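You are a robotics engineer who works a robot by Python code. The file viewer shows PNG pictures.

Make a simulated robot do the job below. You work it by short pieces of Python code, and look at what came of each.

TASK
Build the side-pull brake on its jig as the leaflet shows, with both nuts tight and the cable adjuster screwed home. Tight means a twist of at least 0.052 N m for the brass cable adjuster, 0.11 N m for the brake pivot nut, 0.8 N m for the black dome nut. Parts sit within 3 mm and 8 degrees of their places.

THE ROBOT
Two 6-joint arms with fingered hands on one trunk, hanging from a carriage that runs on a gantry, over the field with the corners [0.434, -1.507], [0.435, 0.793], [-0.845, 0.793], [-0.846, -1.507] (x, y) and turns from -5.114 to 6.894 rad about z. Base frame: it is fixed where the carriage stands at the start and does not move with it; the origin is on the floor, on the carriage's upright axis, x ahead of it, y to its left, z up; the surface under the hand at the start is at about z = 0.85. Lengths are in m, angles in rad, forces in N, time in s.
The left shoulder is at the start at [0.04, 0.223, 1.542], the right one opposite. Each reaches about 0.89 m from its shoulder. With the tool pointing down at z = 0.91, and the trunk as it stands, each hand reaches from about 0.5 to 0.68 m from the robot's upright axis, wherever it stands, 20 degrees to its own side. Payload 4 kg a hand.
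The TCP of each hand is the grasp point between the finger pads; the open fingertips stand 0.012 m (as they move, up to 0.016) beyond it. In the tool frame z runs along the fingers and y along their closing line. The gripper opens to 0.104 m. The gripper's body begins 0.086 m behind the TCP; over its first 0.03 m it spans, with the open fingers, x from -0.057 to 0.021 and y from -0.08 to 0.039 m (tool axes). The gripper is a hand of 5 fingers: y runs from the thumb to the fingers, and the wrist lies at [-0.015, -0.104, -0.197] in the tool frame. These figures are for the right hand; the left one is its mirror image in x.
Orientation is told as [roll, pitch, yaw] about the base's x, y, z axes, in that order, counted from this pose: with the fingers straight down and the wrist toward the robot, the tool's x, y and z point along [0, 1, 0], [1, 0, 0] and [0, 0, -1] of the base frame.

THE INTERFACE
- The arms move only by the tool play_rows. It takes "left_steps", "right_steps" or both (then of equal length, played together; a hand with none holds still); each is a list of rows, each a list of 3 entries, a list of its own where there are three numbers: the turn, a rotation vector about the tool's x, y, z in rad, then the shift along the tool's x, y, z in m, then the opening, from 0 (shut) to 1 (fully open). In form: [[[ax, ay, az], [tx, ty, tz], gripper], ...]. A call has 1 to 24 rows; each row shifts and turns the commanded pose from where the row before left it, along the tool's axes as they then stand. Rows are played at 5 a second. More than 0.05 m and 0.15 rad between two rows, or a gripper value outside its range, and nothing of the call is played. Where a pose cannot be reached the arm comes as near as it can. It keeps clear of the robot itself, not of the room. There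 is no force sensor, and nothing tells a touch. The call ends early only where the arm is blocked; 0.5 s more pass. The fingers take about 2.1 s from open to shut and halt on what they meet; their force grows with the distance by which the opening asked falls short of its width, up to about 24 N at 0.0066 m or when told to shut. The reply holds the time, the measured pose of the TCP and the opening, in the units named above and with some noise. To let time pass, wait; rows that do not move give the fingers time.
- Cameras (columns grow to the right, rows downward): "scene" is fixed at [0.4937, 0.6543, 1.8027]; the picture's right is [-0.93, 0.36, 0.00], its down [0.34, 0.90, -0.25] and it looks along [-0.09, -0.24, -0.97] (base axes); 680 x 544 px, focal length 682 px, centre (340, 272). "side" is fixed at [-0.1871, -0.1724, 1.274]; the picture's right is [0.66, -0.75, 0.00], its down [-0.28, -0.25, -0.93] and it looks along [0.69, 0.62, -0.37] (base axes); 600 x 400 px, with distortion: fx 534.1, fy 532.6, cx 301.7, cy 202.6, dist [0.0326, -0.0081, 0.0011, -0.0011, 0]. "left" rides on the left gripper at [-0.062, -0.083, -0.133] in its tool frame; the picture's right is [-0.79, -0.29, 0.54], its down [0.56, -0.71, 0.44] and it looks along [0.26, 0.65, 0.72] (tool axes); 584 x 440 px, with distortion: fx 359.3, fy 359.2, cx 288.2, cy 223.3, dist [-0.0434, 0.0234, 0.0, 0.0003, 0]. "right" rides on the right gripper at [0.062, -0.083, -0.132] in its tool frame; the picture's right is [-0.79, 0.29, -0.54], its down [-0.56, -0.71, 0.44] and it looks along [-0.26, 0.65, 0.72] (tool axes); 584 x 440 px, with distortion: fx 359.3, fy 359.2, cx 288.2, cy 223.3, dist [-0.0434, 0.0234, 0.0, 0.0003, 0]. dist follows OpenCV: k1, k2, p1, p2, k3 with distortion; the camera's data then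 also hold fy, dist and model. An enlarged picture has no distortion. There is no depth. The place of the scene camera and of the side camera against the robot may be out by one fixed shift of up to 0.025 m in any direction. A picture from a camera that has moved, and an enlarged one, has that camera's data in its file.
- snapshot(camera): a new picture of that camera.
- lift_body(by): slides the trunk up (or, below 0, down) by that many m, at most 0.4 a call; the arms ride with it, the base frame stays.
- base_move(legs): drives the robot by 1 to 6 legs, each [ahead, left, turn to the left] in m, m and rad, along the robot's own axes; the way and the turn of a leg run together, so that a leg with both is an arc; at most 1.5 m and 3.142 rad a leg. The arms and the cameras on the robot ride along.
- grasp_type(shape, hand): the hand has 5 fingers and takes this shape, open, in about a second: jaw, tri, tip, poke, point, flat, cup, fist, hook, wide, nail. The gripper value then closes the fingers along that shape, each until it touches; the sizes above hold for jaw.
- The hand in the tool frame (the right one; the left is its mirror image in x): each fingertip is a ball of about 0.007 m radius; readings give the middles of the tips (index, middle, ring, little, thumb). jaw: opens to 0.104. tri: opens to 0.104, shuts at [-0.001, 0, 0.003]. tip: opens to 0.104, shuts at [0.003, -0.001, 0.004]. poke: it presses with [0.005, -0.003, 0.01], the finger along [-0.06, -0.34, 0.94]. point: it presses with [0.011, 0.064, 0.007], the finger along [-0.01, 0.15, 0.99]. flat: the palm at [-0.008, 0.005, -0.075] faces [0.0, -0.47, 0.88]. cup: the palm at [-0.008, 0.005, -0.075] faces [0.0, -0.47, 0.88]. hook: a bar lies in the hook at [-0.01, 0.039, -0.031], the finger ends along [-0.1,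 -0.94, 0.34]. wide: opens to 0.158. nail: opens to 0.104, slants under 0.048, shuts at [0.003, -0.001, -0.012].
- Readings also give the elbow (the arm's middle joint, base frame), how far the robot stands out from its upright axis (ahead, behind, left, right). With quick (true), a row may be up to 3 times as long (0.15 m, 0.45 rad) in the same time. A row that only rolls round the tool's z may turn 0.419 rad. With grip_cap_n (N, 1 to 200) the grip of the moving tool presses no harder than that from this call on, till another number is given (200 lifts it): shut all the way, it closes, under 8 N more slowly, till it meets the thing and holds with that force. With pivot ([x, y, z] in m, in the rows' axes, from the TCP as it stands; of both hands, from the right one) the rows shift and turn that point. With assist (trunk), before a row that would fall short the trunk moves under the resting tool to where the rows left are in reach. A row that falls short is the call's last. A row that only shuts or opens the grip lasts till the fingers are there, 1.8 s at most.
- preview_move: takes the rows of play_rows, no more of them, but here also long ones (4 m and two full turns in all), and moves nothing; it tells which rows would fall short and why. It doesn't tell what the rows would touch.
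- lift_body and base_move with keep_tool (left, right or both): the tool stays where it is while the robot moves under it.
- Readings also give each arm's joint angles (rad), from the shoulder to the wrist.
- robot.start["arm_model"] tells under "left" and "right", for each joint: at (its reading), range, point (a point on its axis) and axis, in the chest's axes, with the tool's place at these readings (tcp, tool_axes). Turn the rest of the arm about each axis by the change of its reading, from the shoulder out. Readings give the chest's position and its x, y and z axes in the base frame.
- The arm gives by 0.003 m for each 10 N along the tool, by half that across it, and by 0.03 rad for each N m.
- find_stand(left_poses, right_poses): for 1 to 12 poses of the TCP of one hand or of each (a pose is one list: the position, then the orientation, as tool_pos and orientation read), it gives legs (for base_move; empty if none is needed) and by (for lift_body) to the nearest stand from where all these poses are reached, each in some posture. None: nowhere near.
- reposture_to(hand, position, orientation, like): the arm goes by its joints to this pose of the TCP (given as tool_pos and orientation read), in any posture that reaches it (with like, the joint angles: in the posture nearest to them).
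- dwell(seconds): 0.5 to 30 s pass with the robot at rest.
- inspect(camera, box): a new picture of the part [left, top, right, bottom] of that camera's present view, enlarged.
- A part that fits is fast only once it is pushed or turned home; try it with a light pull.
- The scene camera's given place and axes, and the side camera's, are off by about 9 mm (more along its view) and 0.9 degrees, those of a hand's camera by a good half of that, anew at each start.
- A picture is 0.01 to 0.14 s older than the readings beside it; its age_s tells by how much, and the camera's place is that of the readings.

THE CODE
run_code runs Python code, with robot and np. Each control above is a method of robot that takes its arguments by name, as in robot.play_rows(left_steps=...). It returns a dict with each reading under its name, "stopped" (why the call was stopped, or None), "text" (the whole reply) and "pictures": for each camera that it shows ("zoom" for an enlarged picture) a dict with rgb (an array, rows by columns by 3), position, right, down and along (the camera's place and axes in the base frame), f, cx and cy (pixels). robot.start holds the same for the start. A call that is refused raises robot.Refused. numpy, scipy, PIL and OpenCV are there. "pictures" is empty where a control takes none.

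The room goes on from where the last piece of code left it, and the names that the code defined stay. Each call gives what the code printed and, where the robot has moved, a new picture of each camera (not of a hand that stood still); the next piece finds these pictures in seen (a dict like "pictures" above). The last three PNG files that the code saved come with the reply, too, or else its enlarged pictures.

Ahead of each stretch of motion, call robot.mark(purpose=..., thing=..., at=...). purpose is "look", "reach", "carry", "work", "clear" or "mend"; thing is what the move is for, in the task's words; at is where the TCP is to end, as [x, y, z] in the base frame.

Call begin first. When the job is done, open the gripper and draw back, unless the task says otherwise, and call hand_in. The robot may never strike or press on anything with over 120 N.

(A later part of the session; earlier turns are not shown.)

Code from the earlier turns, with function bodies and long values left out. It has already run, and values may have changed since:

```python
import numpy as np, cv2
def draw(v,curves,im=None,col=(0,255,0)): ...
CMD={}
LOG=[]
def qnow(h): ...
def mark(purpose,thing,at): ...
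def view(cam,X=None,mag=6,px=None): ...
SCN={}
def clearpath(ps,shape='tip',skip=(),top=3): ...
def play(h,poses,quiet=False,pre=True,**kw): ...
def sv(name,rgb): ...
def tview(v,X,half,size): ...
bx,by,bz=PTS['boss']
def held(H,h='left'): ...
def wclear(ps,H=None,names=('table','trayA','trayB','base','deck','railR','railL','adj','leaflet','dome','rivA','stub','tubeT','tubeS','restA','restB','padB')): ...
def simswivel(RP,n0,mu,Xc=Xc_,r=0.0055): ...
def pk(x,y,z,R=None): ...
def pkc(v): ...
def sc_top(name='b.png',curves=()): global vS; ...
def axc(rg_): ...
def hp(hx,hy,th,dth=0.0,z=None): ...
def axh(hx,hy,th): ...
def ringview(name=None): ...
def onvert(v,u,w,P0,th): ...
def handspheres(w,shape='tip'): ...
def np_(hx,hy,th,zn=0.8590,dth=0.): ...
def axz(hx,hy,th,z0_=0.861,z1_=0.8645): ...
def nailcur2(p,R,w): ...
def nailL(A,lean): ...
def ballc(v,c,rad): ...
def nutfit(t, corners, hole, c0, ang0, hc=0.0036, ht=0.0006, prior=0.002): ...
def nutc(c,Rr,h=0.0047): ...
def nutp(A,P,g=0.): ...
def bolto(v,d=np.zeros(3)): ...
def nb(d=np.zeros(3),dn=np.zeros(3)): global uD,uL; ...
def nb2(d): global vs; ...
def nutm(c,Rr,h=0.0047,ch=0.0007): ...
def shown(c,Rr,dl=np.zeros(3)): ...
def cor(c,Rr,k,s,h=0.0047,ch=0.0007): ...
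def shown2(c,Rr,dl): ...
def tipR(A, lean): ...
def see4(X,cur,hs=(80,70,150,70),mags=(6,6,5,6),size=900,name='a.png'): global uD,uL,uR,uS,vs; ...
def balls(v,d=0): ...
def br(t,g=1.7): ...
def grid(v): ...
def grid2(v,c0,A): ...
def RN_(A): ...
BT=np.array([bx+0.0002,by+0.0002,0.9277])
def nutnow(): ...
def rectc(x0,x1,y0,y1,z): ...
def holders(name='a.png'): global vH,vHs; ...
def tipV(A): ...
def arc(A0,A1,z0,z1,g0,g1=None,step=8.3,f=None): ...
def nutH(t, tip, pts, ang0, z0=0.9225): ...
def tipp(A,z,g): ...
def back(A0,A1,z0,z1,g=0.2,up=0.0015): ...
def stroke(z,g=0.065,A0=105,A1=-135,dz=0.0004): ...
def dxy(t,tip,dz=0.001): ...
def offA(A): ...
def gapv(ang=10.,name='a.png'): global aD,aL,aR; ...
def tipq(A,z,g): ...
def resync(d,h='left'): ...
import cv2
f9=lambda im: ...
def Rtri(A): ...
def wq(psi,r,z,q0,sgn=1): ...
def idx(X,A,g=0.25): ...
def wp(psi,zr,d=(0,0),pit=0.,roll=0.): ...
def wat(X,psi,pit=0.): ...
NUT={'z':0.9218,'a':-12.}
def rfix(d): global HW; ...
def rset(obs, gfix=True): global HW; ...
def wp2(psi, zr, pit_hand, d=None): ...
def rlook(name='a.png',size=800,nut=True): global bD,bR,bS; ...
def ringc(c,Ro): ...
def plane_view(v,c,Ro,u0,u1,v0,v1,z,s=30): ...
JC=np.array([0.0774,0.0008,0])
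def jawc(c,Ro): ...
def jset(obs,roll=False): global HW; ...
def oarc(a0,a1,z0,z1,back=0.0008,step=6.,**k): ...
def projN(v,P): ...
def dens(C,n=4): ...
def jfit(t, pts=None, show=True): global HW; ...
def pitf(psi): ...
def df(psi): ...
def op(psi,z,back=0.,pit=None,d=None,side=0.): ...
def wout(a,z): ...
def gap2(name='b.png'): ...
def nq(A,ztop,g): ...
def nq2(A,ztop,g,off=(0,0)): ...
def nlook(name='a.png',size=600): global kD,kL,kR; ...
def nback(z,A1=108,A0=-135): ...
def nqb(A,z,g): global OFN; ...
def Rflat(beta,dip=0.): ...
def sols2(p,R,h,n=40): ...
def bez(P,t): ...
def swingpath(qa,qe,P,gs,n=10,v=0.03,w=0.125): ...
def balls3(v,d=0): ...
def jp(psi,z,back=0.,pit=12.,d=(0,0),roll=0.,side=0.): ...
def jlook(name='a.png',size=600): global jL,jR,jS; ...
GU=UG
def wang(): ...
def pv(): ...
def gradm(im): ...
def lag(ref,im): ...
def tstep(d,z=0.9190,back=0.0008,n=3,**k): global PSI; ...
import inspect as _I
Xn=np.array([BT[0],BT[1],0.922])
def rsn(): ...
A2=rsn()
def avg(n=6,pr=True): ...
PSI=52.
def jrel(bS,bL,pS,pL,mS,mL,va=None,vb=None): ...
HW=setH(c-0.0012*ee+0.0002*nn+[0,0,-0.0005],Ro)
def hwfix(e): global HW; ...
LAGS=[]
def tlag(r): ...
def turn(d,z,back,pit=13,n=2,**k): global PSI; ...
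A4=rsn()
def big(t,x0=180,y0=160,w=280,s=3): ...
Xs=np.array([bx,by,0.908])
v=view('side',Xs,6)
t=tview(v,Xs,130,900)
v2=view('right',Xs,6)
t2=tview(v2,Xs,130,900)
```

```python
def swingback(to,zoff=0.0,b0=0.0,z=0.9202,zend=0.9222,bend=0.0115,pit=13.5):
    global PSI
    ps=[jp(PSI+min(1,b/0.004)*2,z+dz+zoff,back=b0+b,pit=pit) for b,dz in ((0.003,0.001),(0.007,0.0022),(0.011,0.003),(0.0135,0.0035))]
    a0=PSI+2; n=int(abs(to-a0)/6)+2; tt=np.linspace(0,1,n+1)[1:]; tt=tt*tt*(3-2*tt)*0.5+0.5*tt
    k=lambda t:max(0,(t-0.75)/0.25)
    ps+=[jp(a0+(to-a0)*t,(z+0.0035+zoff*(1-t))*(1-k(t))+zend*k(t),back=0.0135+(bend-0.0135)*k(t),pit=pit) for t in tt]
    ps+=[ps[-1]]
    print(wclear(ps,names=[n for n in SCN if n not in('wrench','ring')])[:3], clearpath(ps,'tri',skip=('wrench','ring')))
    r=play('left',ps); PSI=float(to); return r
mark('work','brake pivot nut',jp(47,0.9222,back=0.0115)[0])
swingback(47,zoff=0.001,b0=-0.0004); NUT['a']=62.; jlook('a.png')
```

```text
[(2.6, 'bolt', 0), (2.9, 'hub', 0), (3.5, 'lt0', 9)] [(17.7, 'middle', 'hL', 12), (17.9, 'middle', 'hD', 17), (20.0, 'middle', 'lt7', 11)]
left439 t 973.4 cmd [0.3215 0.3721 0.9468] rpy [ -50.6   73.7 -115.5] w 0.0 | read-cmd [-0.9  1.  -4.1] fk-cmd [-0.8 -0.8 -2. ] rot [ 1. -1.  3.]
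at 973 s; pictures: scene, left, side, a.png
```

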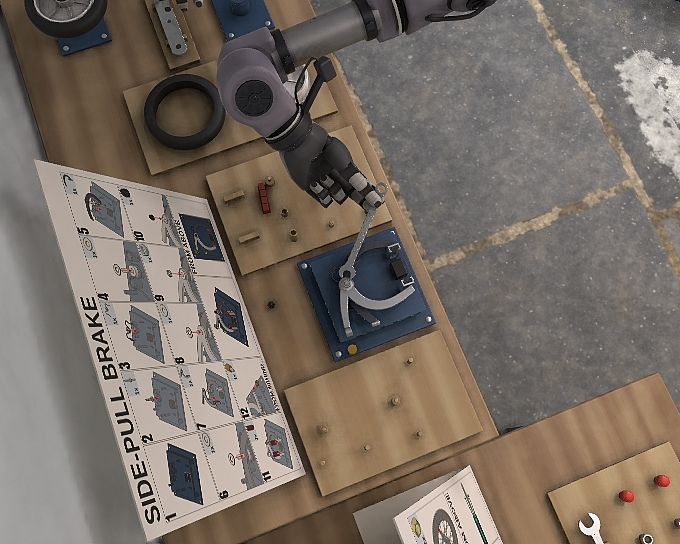

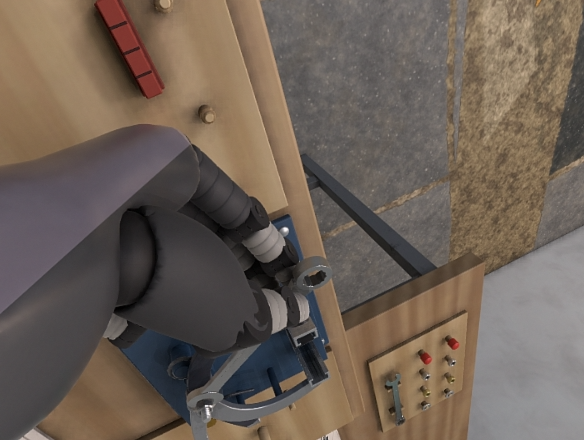

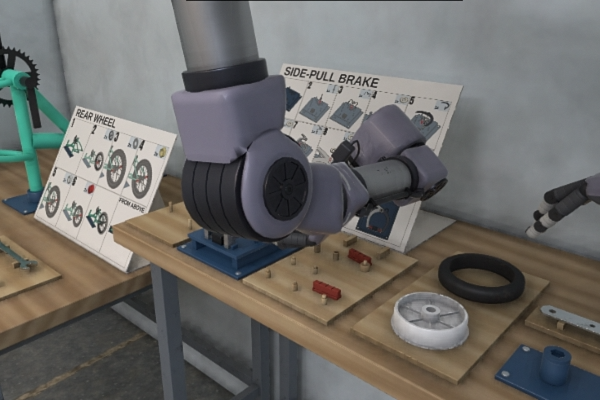

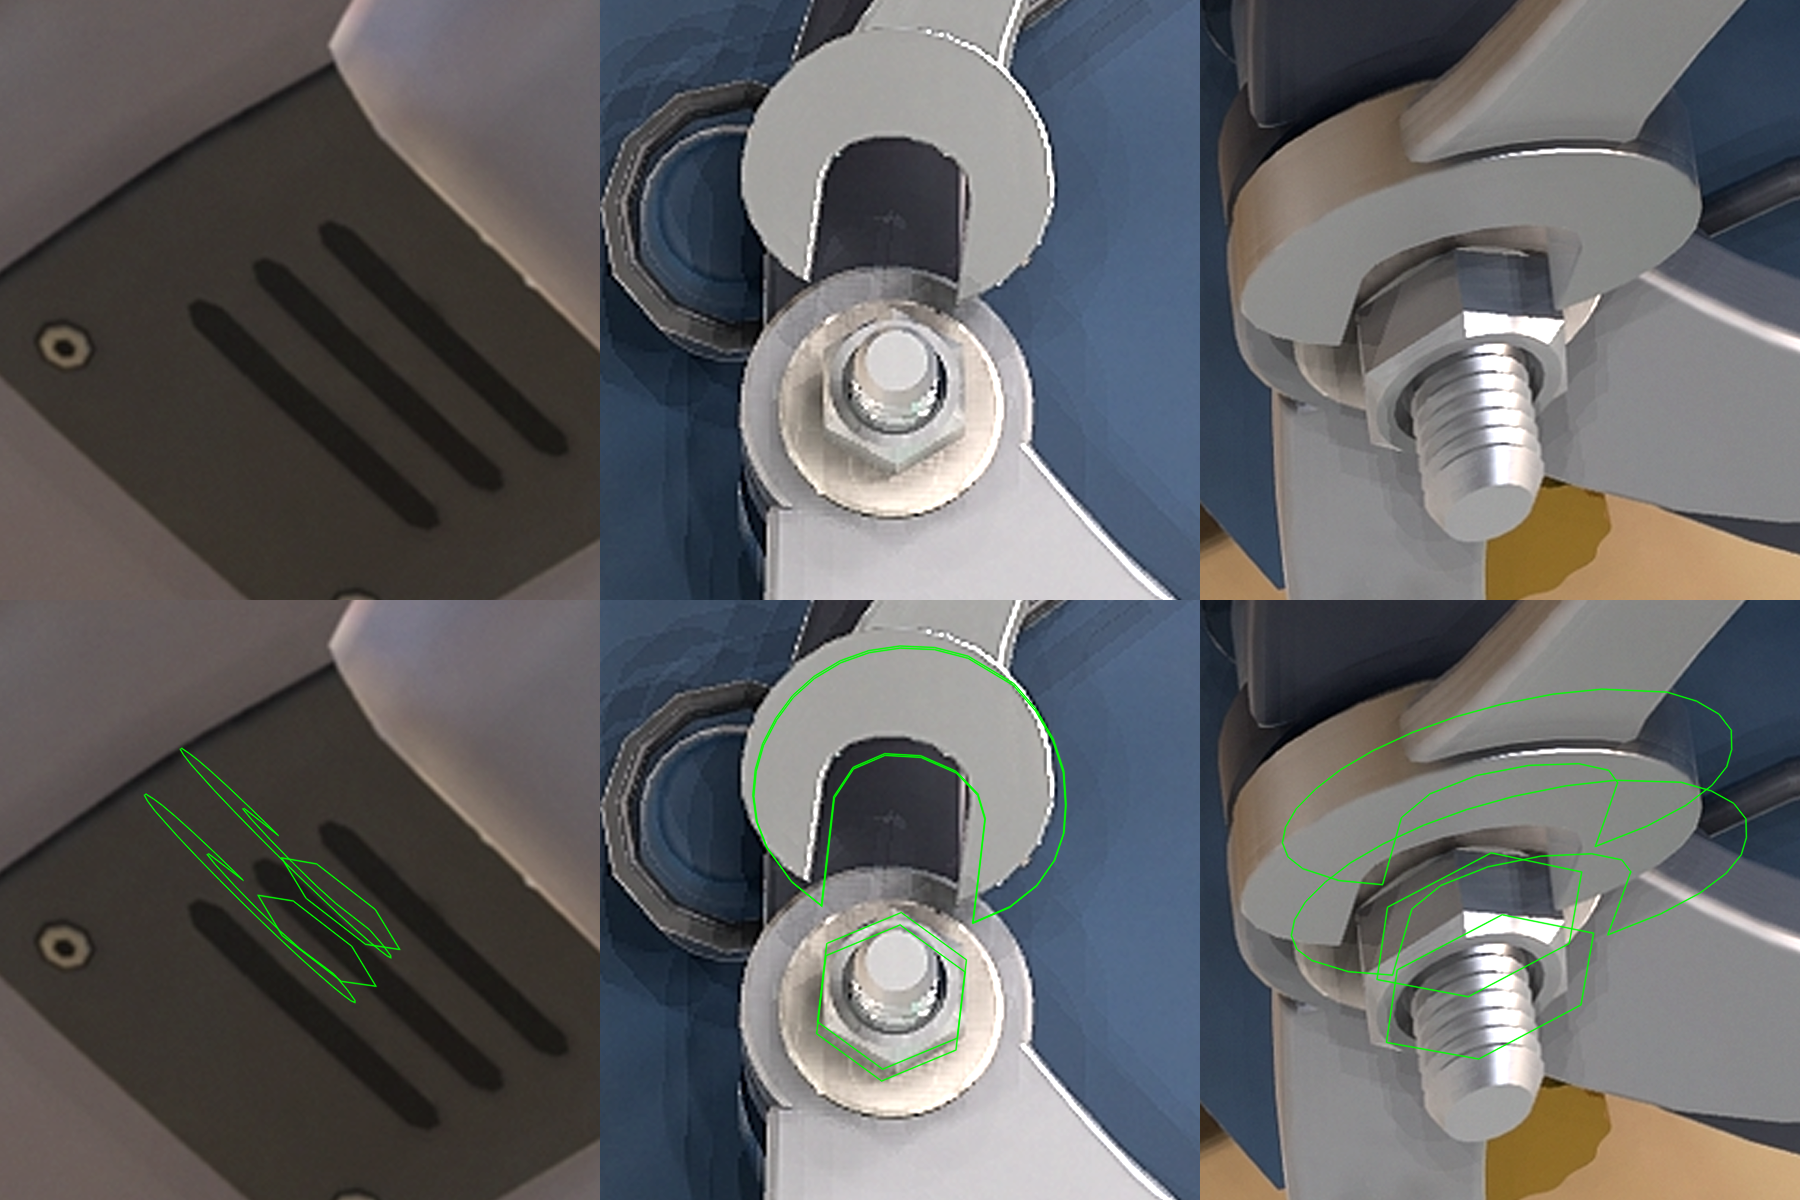

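```python
e=jrel((297,360),(288,513),(358,300),(362,295),(207,281),(140,345))
```

```text
B-BT [ 0.7 -0.4  1.8] ep [ 0.3 -1.7 -1.9] em [ 0.4 -1.8 -1.4] in,side,z [-1.4 -1.1 -1.6]
at 973 s; pictures: none, as the robot has not moved
```

```python
BT[2]=0.9282; e[2]+=0.0003
resync([0,0,-0.0012]); hwfix((e-[0,0,-0.0012])*0.9)
ps=[jp(a,z,back=b,pit=13.5) for a,b,z in ((49,0.012,0.922),(52,0.011,0.9225),(53,0.0095,0.9222),(53,0.0075,0.9218),(53,0.0055,0.9216),(53,0.0055,0.9216))]
mark('work','brake pivot nut',ps[-1][0])
r=play('left',ps); PSI=53.; NUT['a']=68.; jlook('a.png')
```

```text
left440 t 974.8 cmd [0.3338 0.3704 0.9462] rpy [ -50.7   74.1 -108.7] w 0.0 | read-cmd [-1.2  1.1 -1.1] fk-cmd [ 0.5 -0.9 -0.7] rot [ 4. -3.  7.]
at 975 s; pictures: scene, left, side, a.png
```

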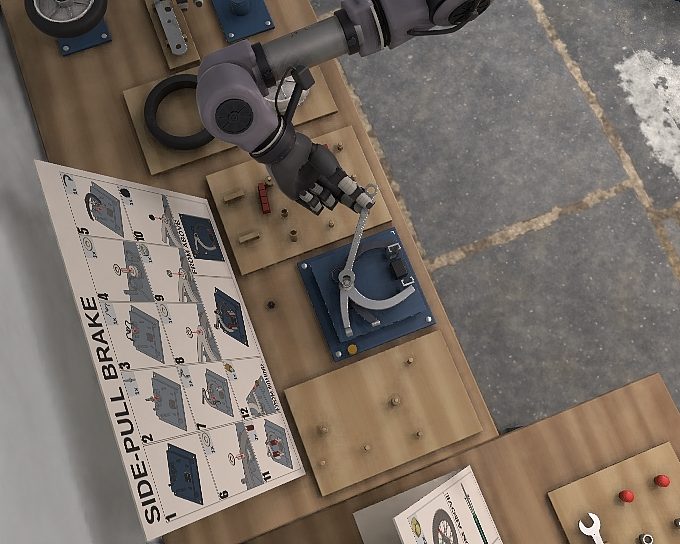

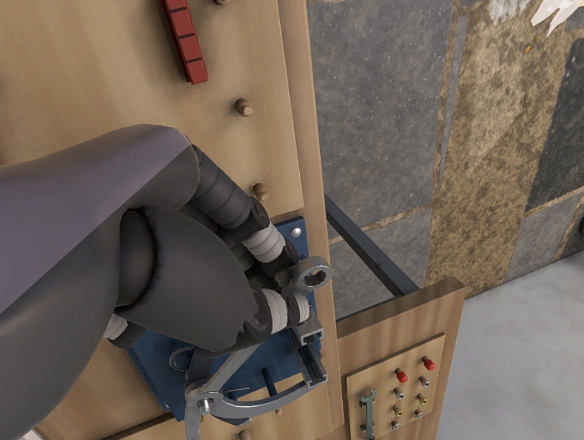

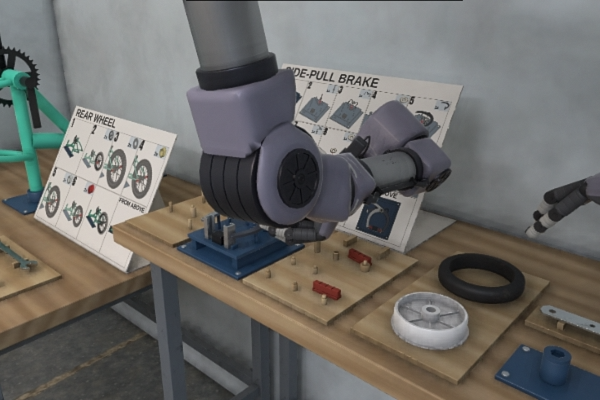

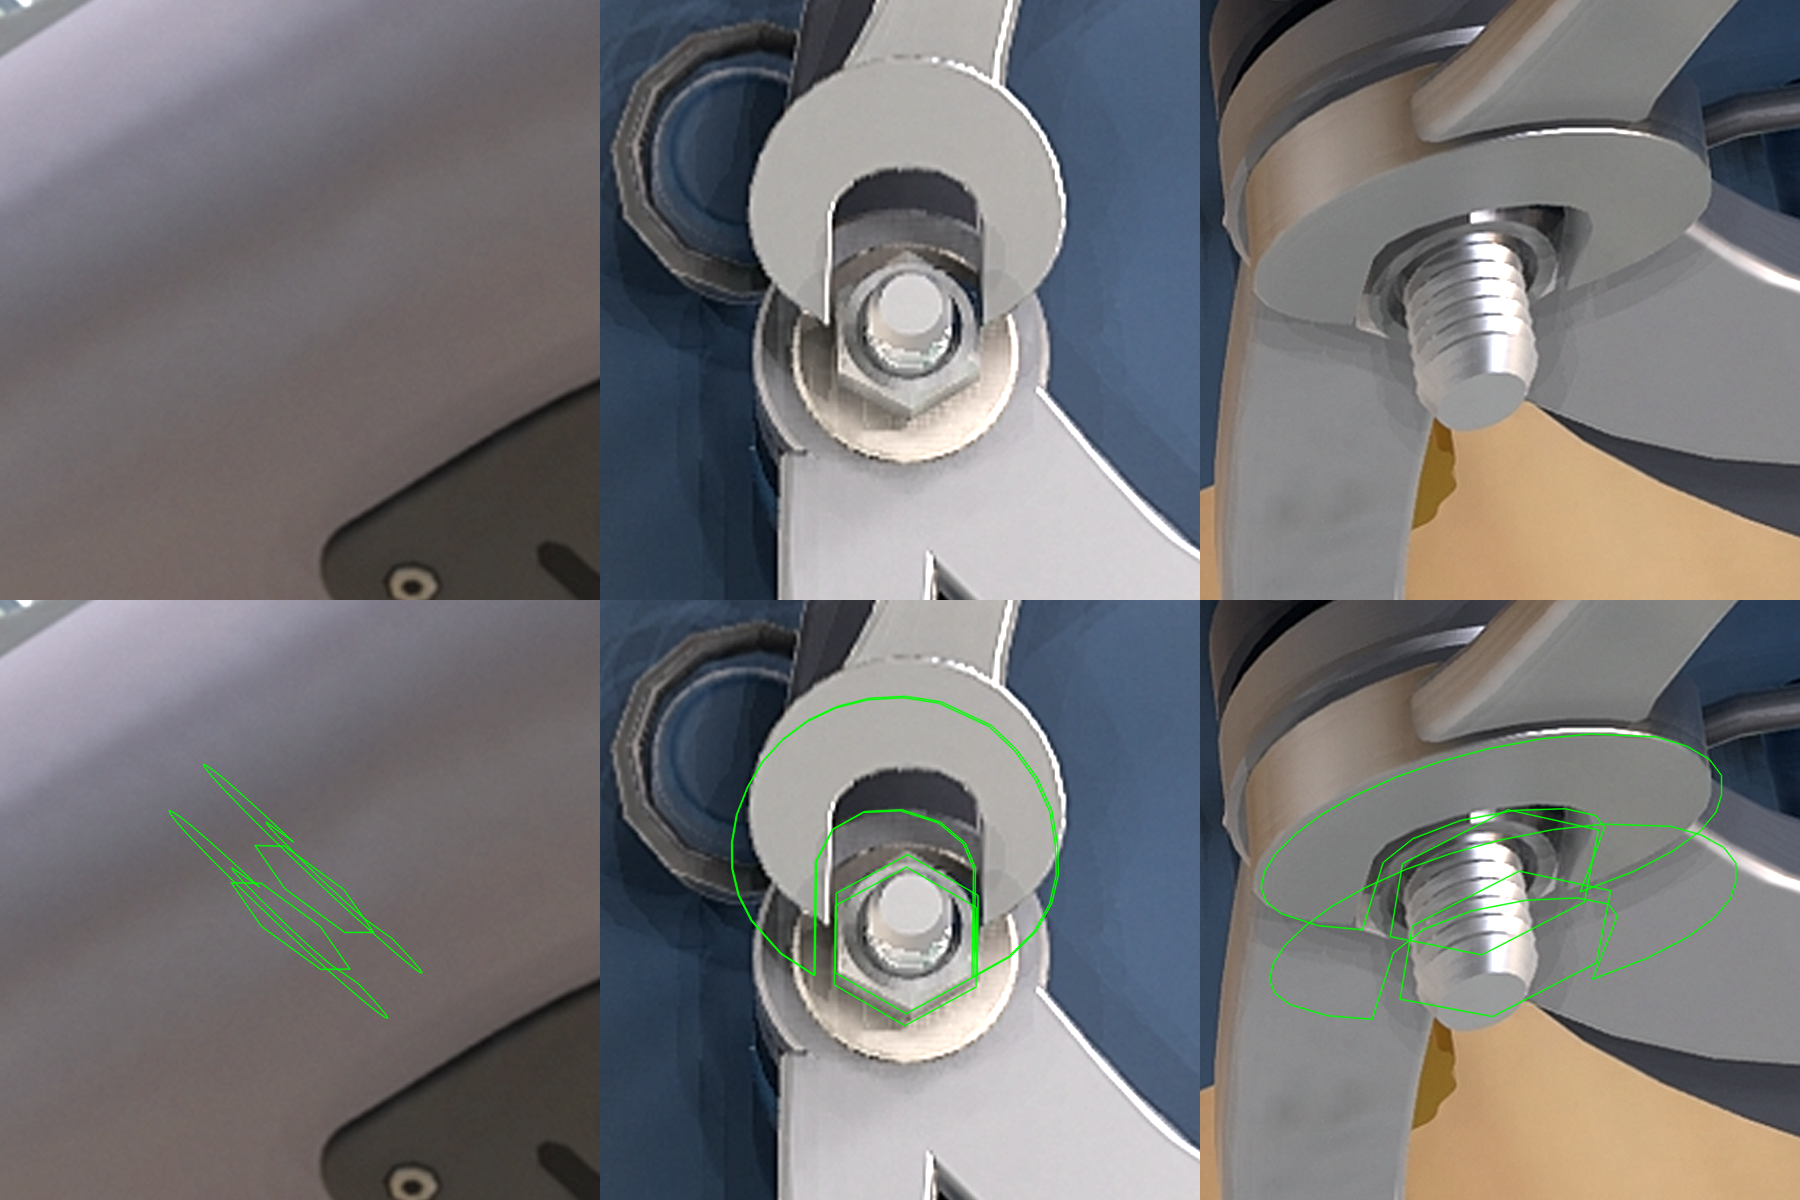

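```python
print(np.linalg.svd(HW[1])[1],np.linalg.svd(CMD['left'][1])[1],np.linalg.svd(CMD['right'][1])[1])
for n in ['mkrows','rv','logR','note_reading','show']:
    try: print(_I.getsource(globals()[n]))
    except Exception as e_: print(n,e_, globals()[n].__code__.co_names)
print(r['left_tool_pos'],r['left_orientation'])
```

```text
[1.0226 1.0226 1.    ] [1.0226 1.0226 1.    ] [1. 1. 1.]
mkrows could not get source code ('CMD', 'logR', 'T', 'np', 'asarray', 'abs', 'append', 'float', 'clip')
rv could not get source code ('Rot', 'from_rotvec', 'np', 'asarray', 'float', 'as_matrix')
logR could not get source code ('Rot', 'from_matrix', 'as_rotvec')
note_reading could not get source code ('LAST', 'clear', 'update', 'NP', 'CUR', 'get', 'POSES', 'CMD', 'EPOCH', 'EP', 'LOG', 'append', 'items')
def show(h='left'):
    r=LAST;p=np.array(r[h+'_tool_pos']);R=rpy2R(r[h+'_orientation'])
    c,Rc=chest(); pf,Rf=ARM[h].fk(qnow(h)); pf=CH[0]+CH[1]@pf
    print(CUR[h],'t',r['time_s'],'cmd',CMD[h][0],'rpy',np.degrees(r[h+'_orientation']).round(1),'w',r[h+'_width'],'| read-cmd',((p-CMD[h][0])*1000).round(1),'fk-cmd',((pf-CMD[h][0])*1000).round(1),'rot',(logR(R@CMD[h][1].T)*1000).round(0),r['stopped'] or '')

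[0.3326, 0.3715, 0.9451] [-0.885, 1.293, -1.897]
at 975 s; pictures: none, as the robot has not moved
```

```python
def ortho(R):
    U,S,Vt=np.linalg.svd(R); return U@Vt
CMD['left']=(CMD['left'][0],ortho(CMD['left'][1])); resync([0,0,0]); HW=(HW[0],ortho(HW[1]))
def setH(c,R,h='left'): p,Rr=CMD[h]; return (ortho(Rr).T@(c-p),ortho(Rr.T@R))
def objpose(H,c,Ro):
    R=ortho(Ro@H[1].T); return np.asarray(c)-R@H[0],R
e=jrel((310,301),(280,401),(383,325),(355,296),(228,323),(158,322))
c,Ro=held(HW); HW=setH(c+e,Ro); c,Ro=held(HW); p,R=CMD['left']
print('grip point in tool',(R.T@(c+Ro@[GU,0,0]-p)*1e3).round(1),'axes',(R.T@Ro).round(2), 'J',c+Ro@JC-BT)
jlook('a.png')
```

```text
B-BT [ 0.6 -0.8  0. ] ep [0.8 1.3 0.2] em [ 0.4  1.2 -0.2] in,side,z [ 1.4 -0.1  0. ]
grip point in tool [ 2.9 -0.7  6.6] axes [[ 0.93 -0.37 -0.03]
 [-0.04 -0.02 -1.  ]
 [ 0.36  0.93 -0.04]] J [-0.0016 -0.0046 -0.0064]
at 975 s; pictures: a.png
```

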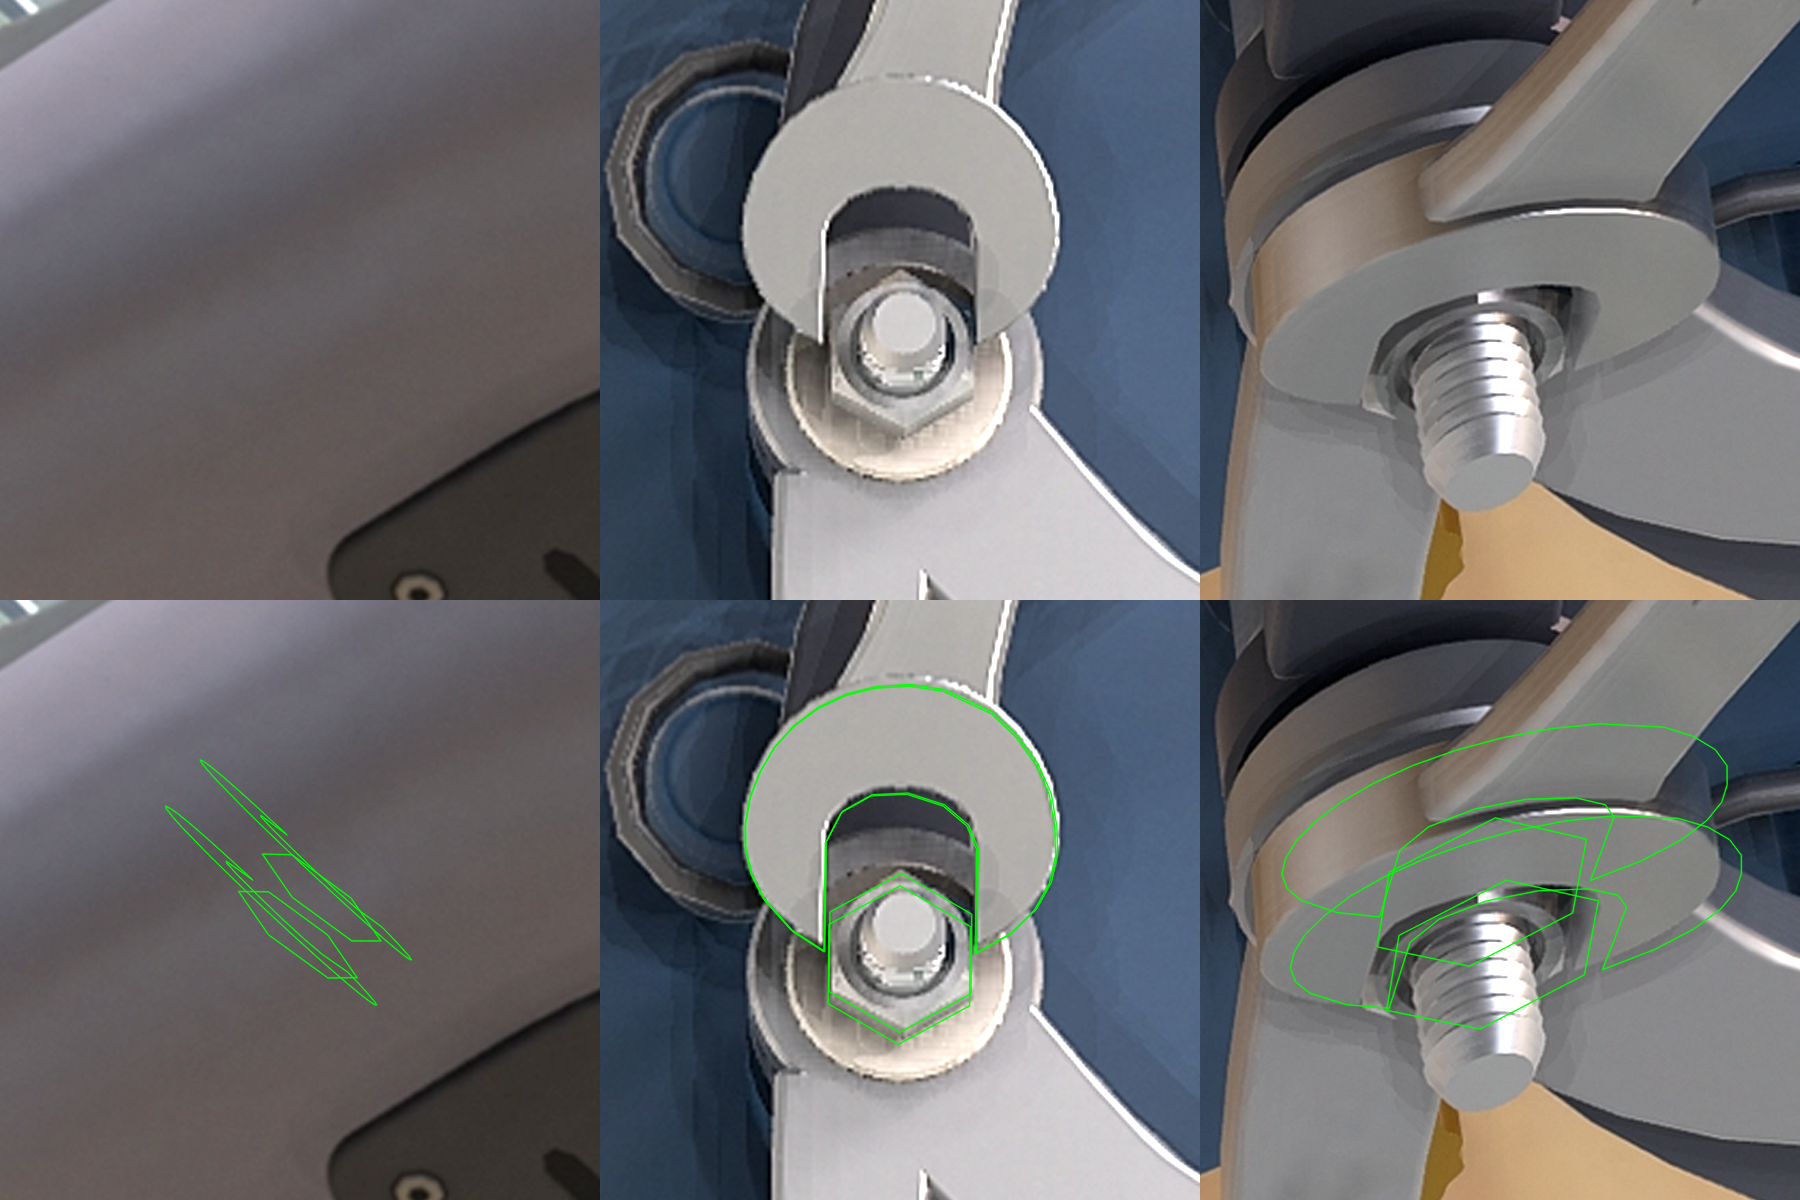

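```python
ps=[jp(53,z,back=b,pit=13.5) for b,z in ((0.003,0.9213),(0.001,0.9208),(0.0002,0.9205),(0.0002,0.9205))]
mark('work','brake pivot nut',jp(-7,0.9205,pit=13.5)[0])
r=play('left',ps); L0=tlag(r); print(L0); LAGS=[(53,L0)]
if L0[2]>-2:
  for i in range(10):
    base=np.median([l[1][0] for l in LAGS[-3:]])
    L=turn(6,0.9204,0.0,pit=13.5)
    if L[0]>base+1.4: break
NUT['a']=PSI+15; jlook('a.png')
```

```text
left441 t 975.7 cmd [0.3355 0.3747 0.945 ] rpy [ -50.8   74.1 -108.8] w 0.0 | read-cmd [-2.2  0.5 -0.7] fk-cmd [ 0.  -0.6 -0.4] rot [ 4. -3.  6.] 
[-1.2 -2.1  1.3 -1.1]
psi 47.0 lag fk,read | in, z [-0.3 -1.   0.6 -2.1]
psi 41.0 lag fk,read | in, z [-1.4 -0.8  0.4 -2.2]
psi 35.0 lag fk,read | in, z [-0.6 -0.2  0.1 -2.2]
psi 29.0 lag fk,read | in, z [-0.1 -0.1 -0.  -2.2]
psi 23.0 lag fk,read | in, z [-1.7 -0.3  0.6 -1.5]
psi 17.0 lag fk,read | in, z [-0.2 -0.6  0.5 -2.5]
psi 11.0 lag fk,read | in, z [-0.4 -0.1 -0.3 -2.6]
psi 5.0 lag fk,read | in, z [-0.6 -0.8 -0.  -2.7]
psi -1.0 lag fk,read | in, z [-0.   1.6 -0.4 -3. ]
psi -7.0 lag fk,read | in, z [ 0.5  1.6 -0.3 -3.6]
at 985 s; pictures: scene, left, side, a.png
```

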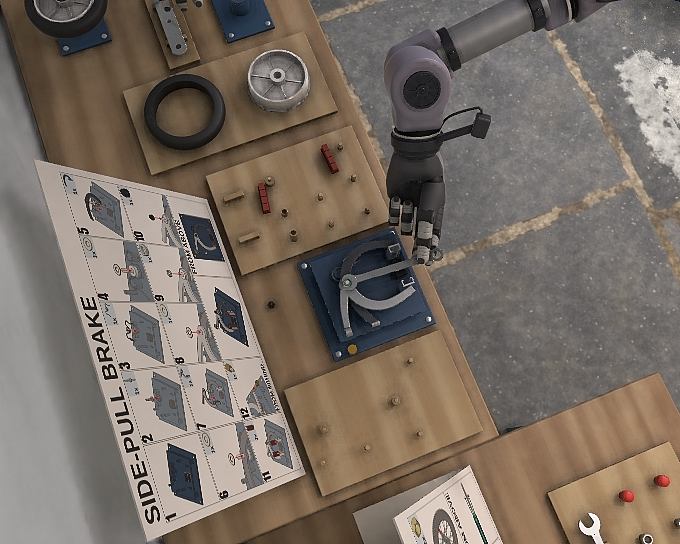

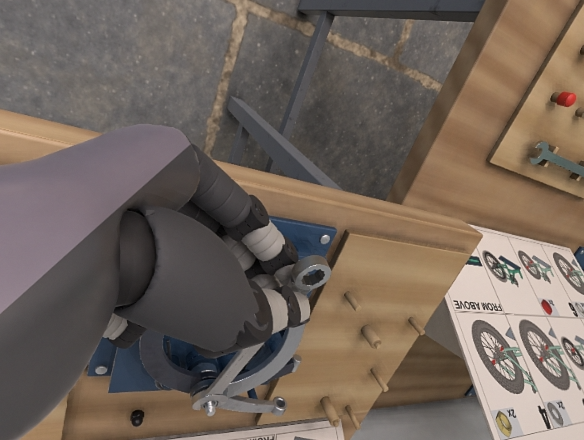

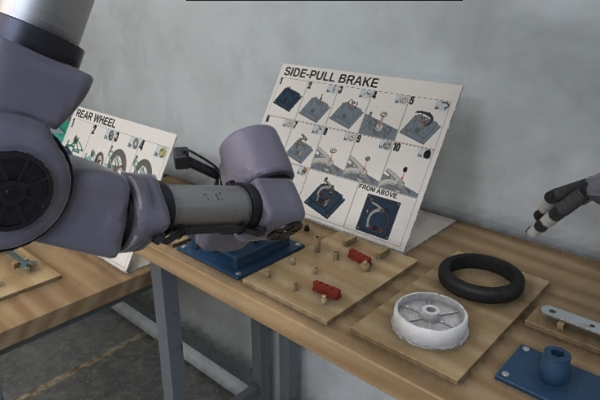

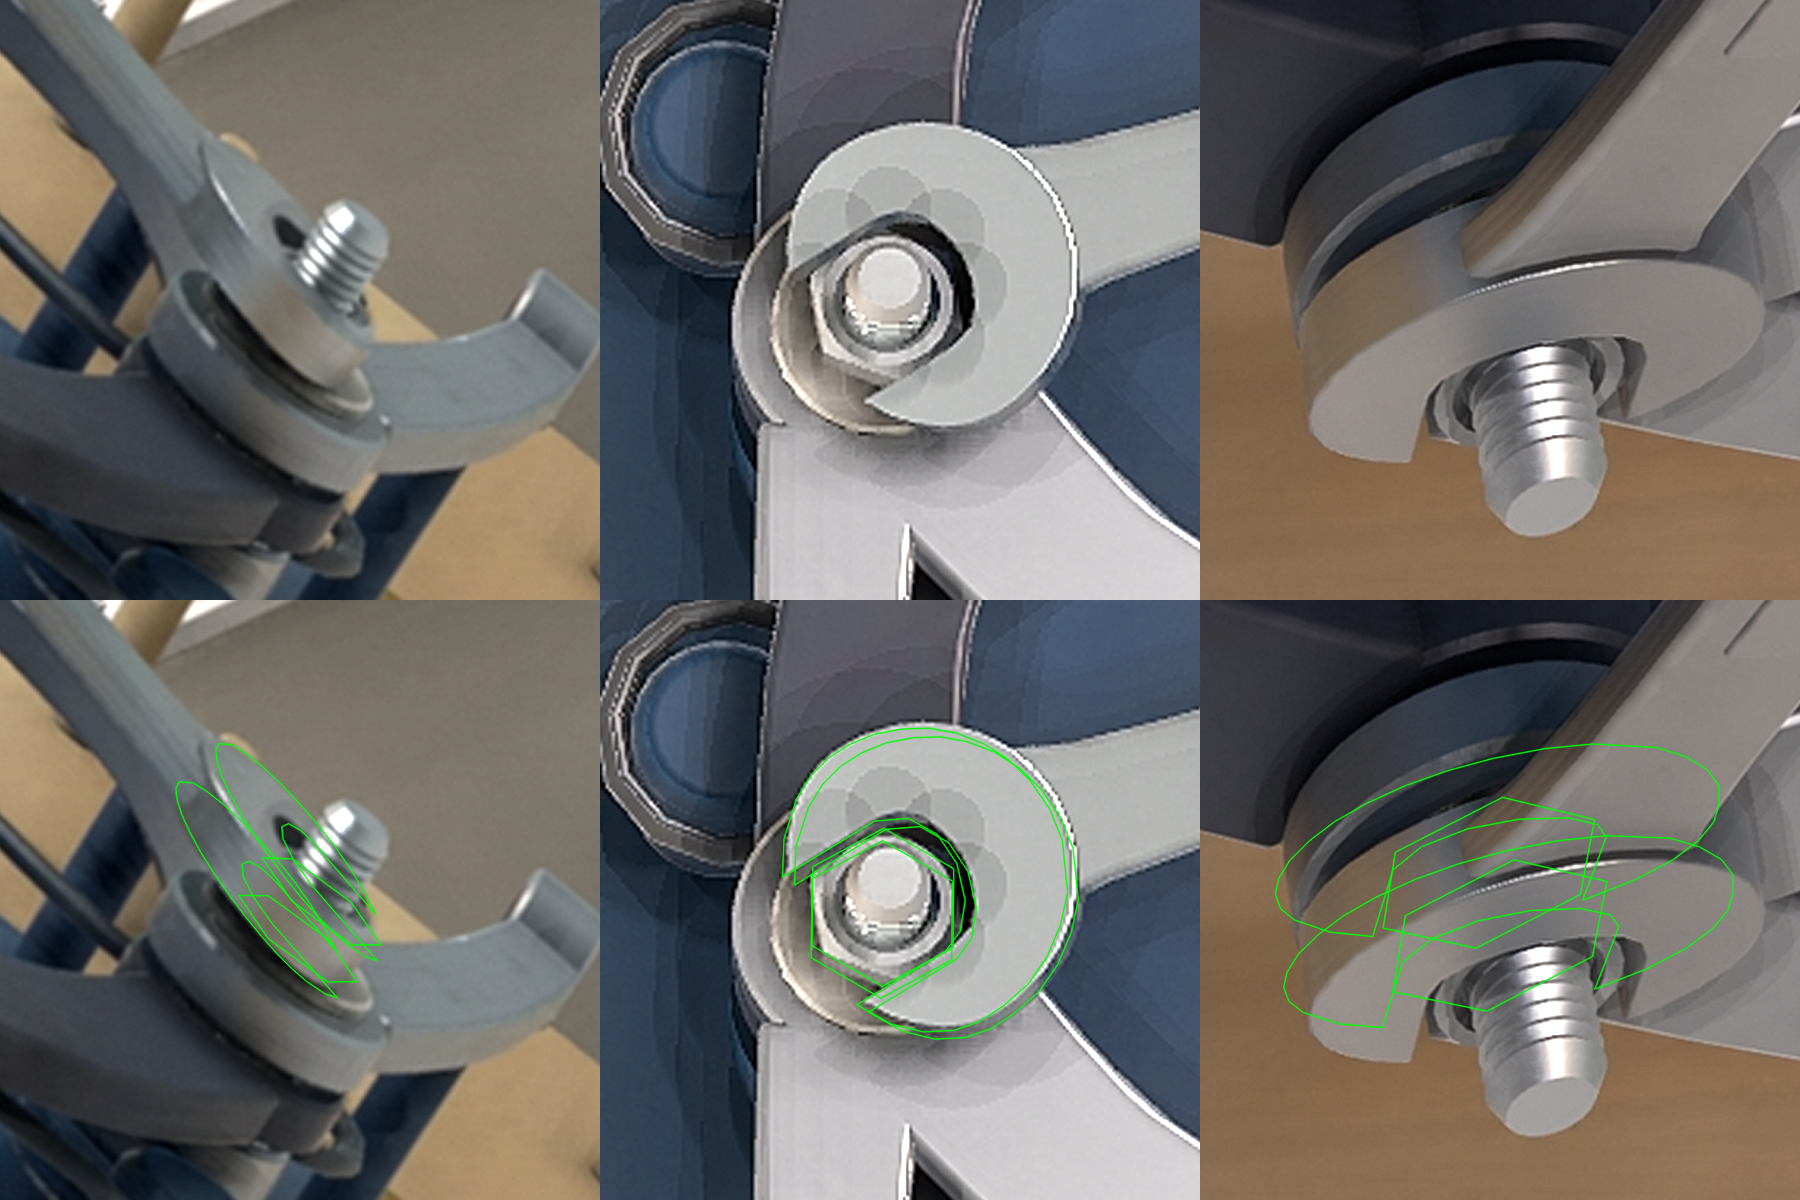

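```python
def jl():
    c,Ro=held(HW); X=c+Ro@JC; return tview(view('left',X,6),X,140,600)
def js():
    return tview(view('scene',Xn,6),Xn,60,600)
B0=(jl(),js())
mark('work','brake pivot nut',jp(PSI-2.5,0.9205,pit=13.5)[0])
turn(2.5,0.9210,0.0,pit=13.5); B1=(jl(),js())
sv('a.png',np.vstack([np.hstack([draw(br(t,1.3),[]) for t in B]) for B in (B0,B1)]))
```

```text
psi -9.5 lag fk,read | in, z [-0.1  0.1 -0.1 -3.7]
at 986 s; pictures: scene, left, side, a.png
```

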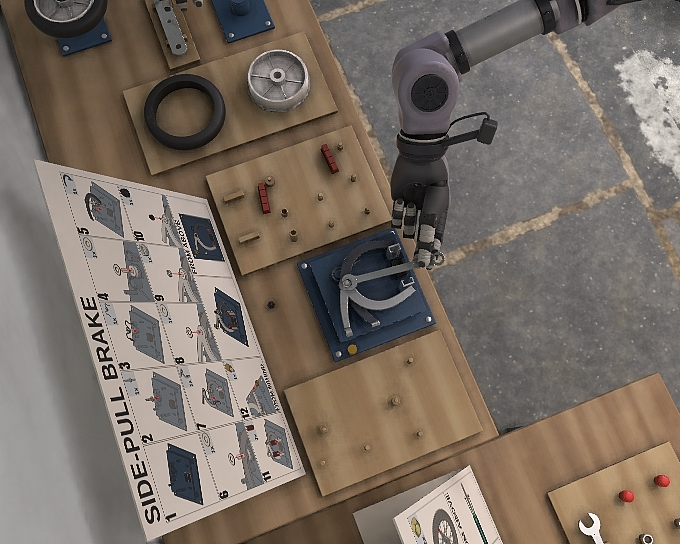

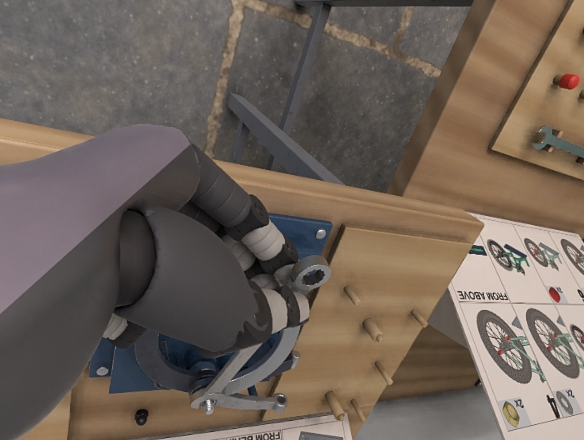

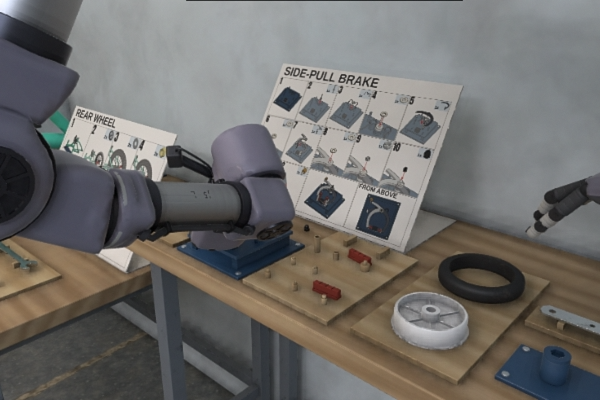

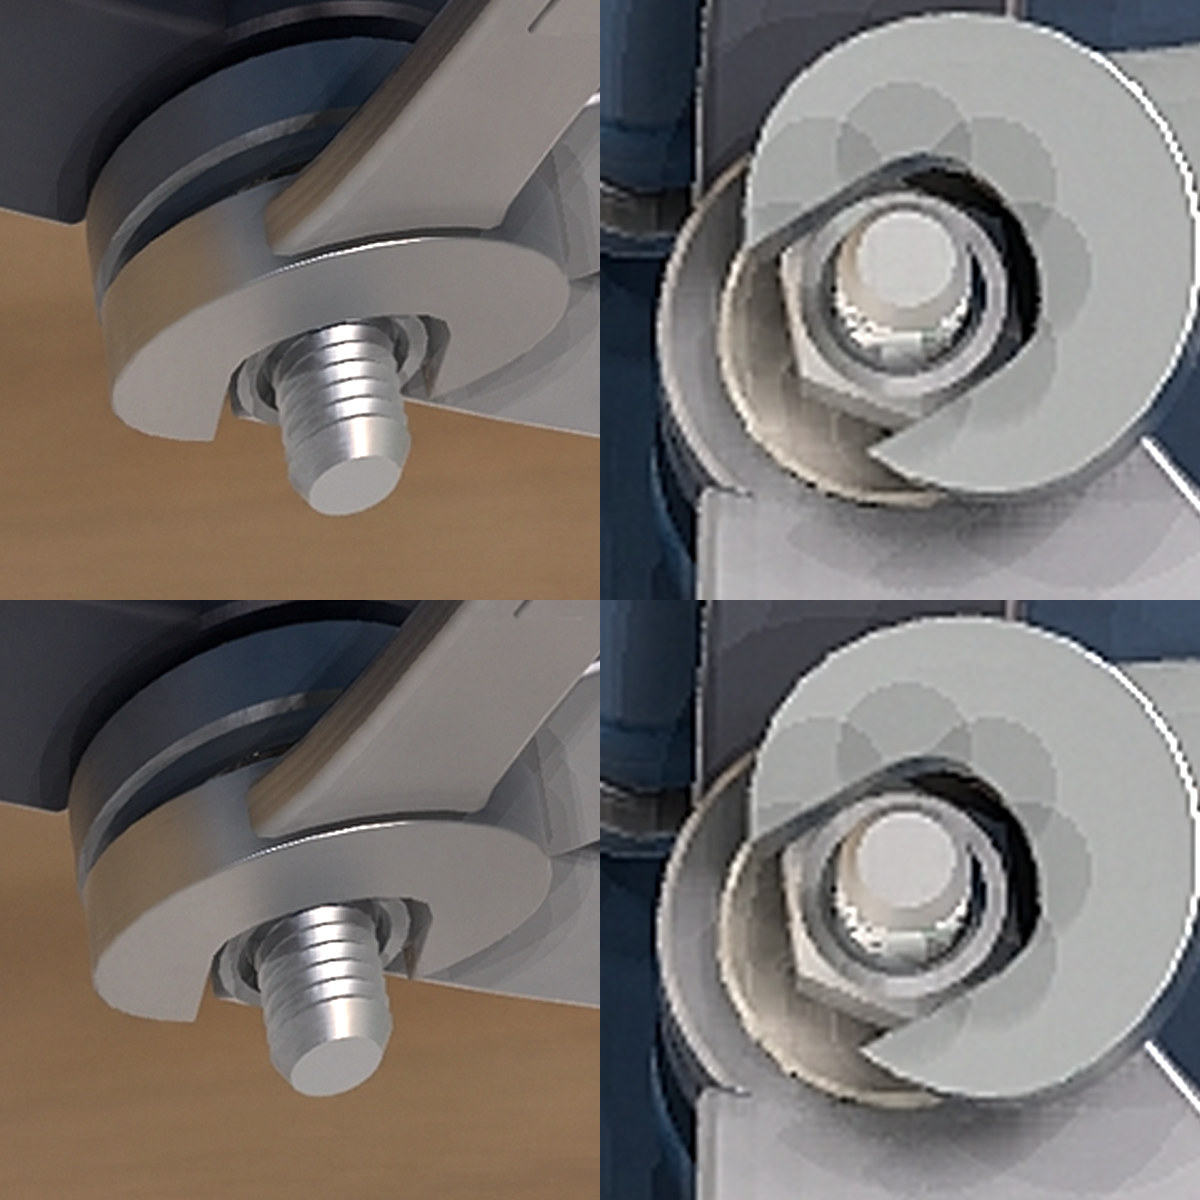

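```python
print(len(LOG), type(LOG[-1]), [ (type(x), list(x.keys())[:12] if isinstance(x,dict) else x) for x in (LOG[-1] if isinstance(LOG[-1],tuple) else [LOG[-1]])])
```

```text
452 <class 'dict'> [(<class 'dict'>, ['stopped', 'time_s', 'left_tool_pos', 'left_orientation', 'left_width', 'left_shape', 'left_fingertips', 'left_joint angles', 'left_elbow', 'right_tool_pos', 'right_orientation', 'right_width'])]
at 986 s; pictures: none, as the robot has not moved
```

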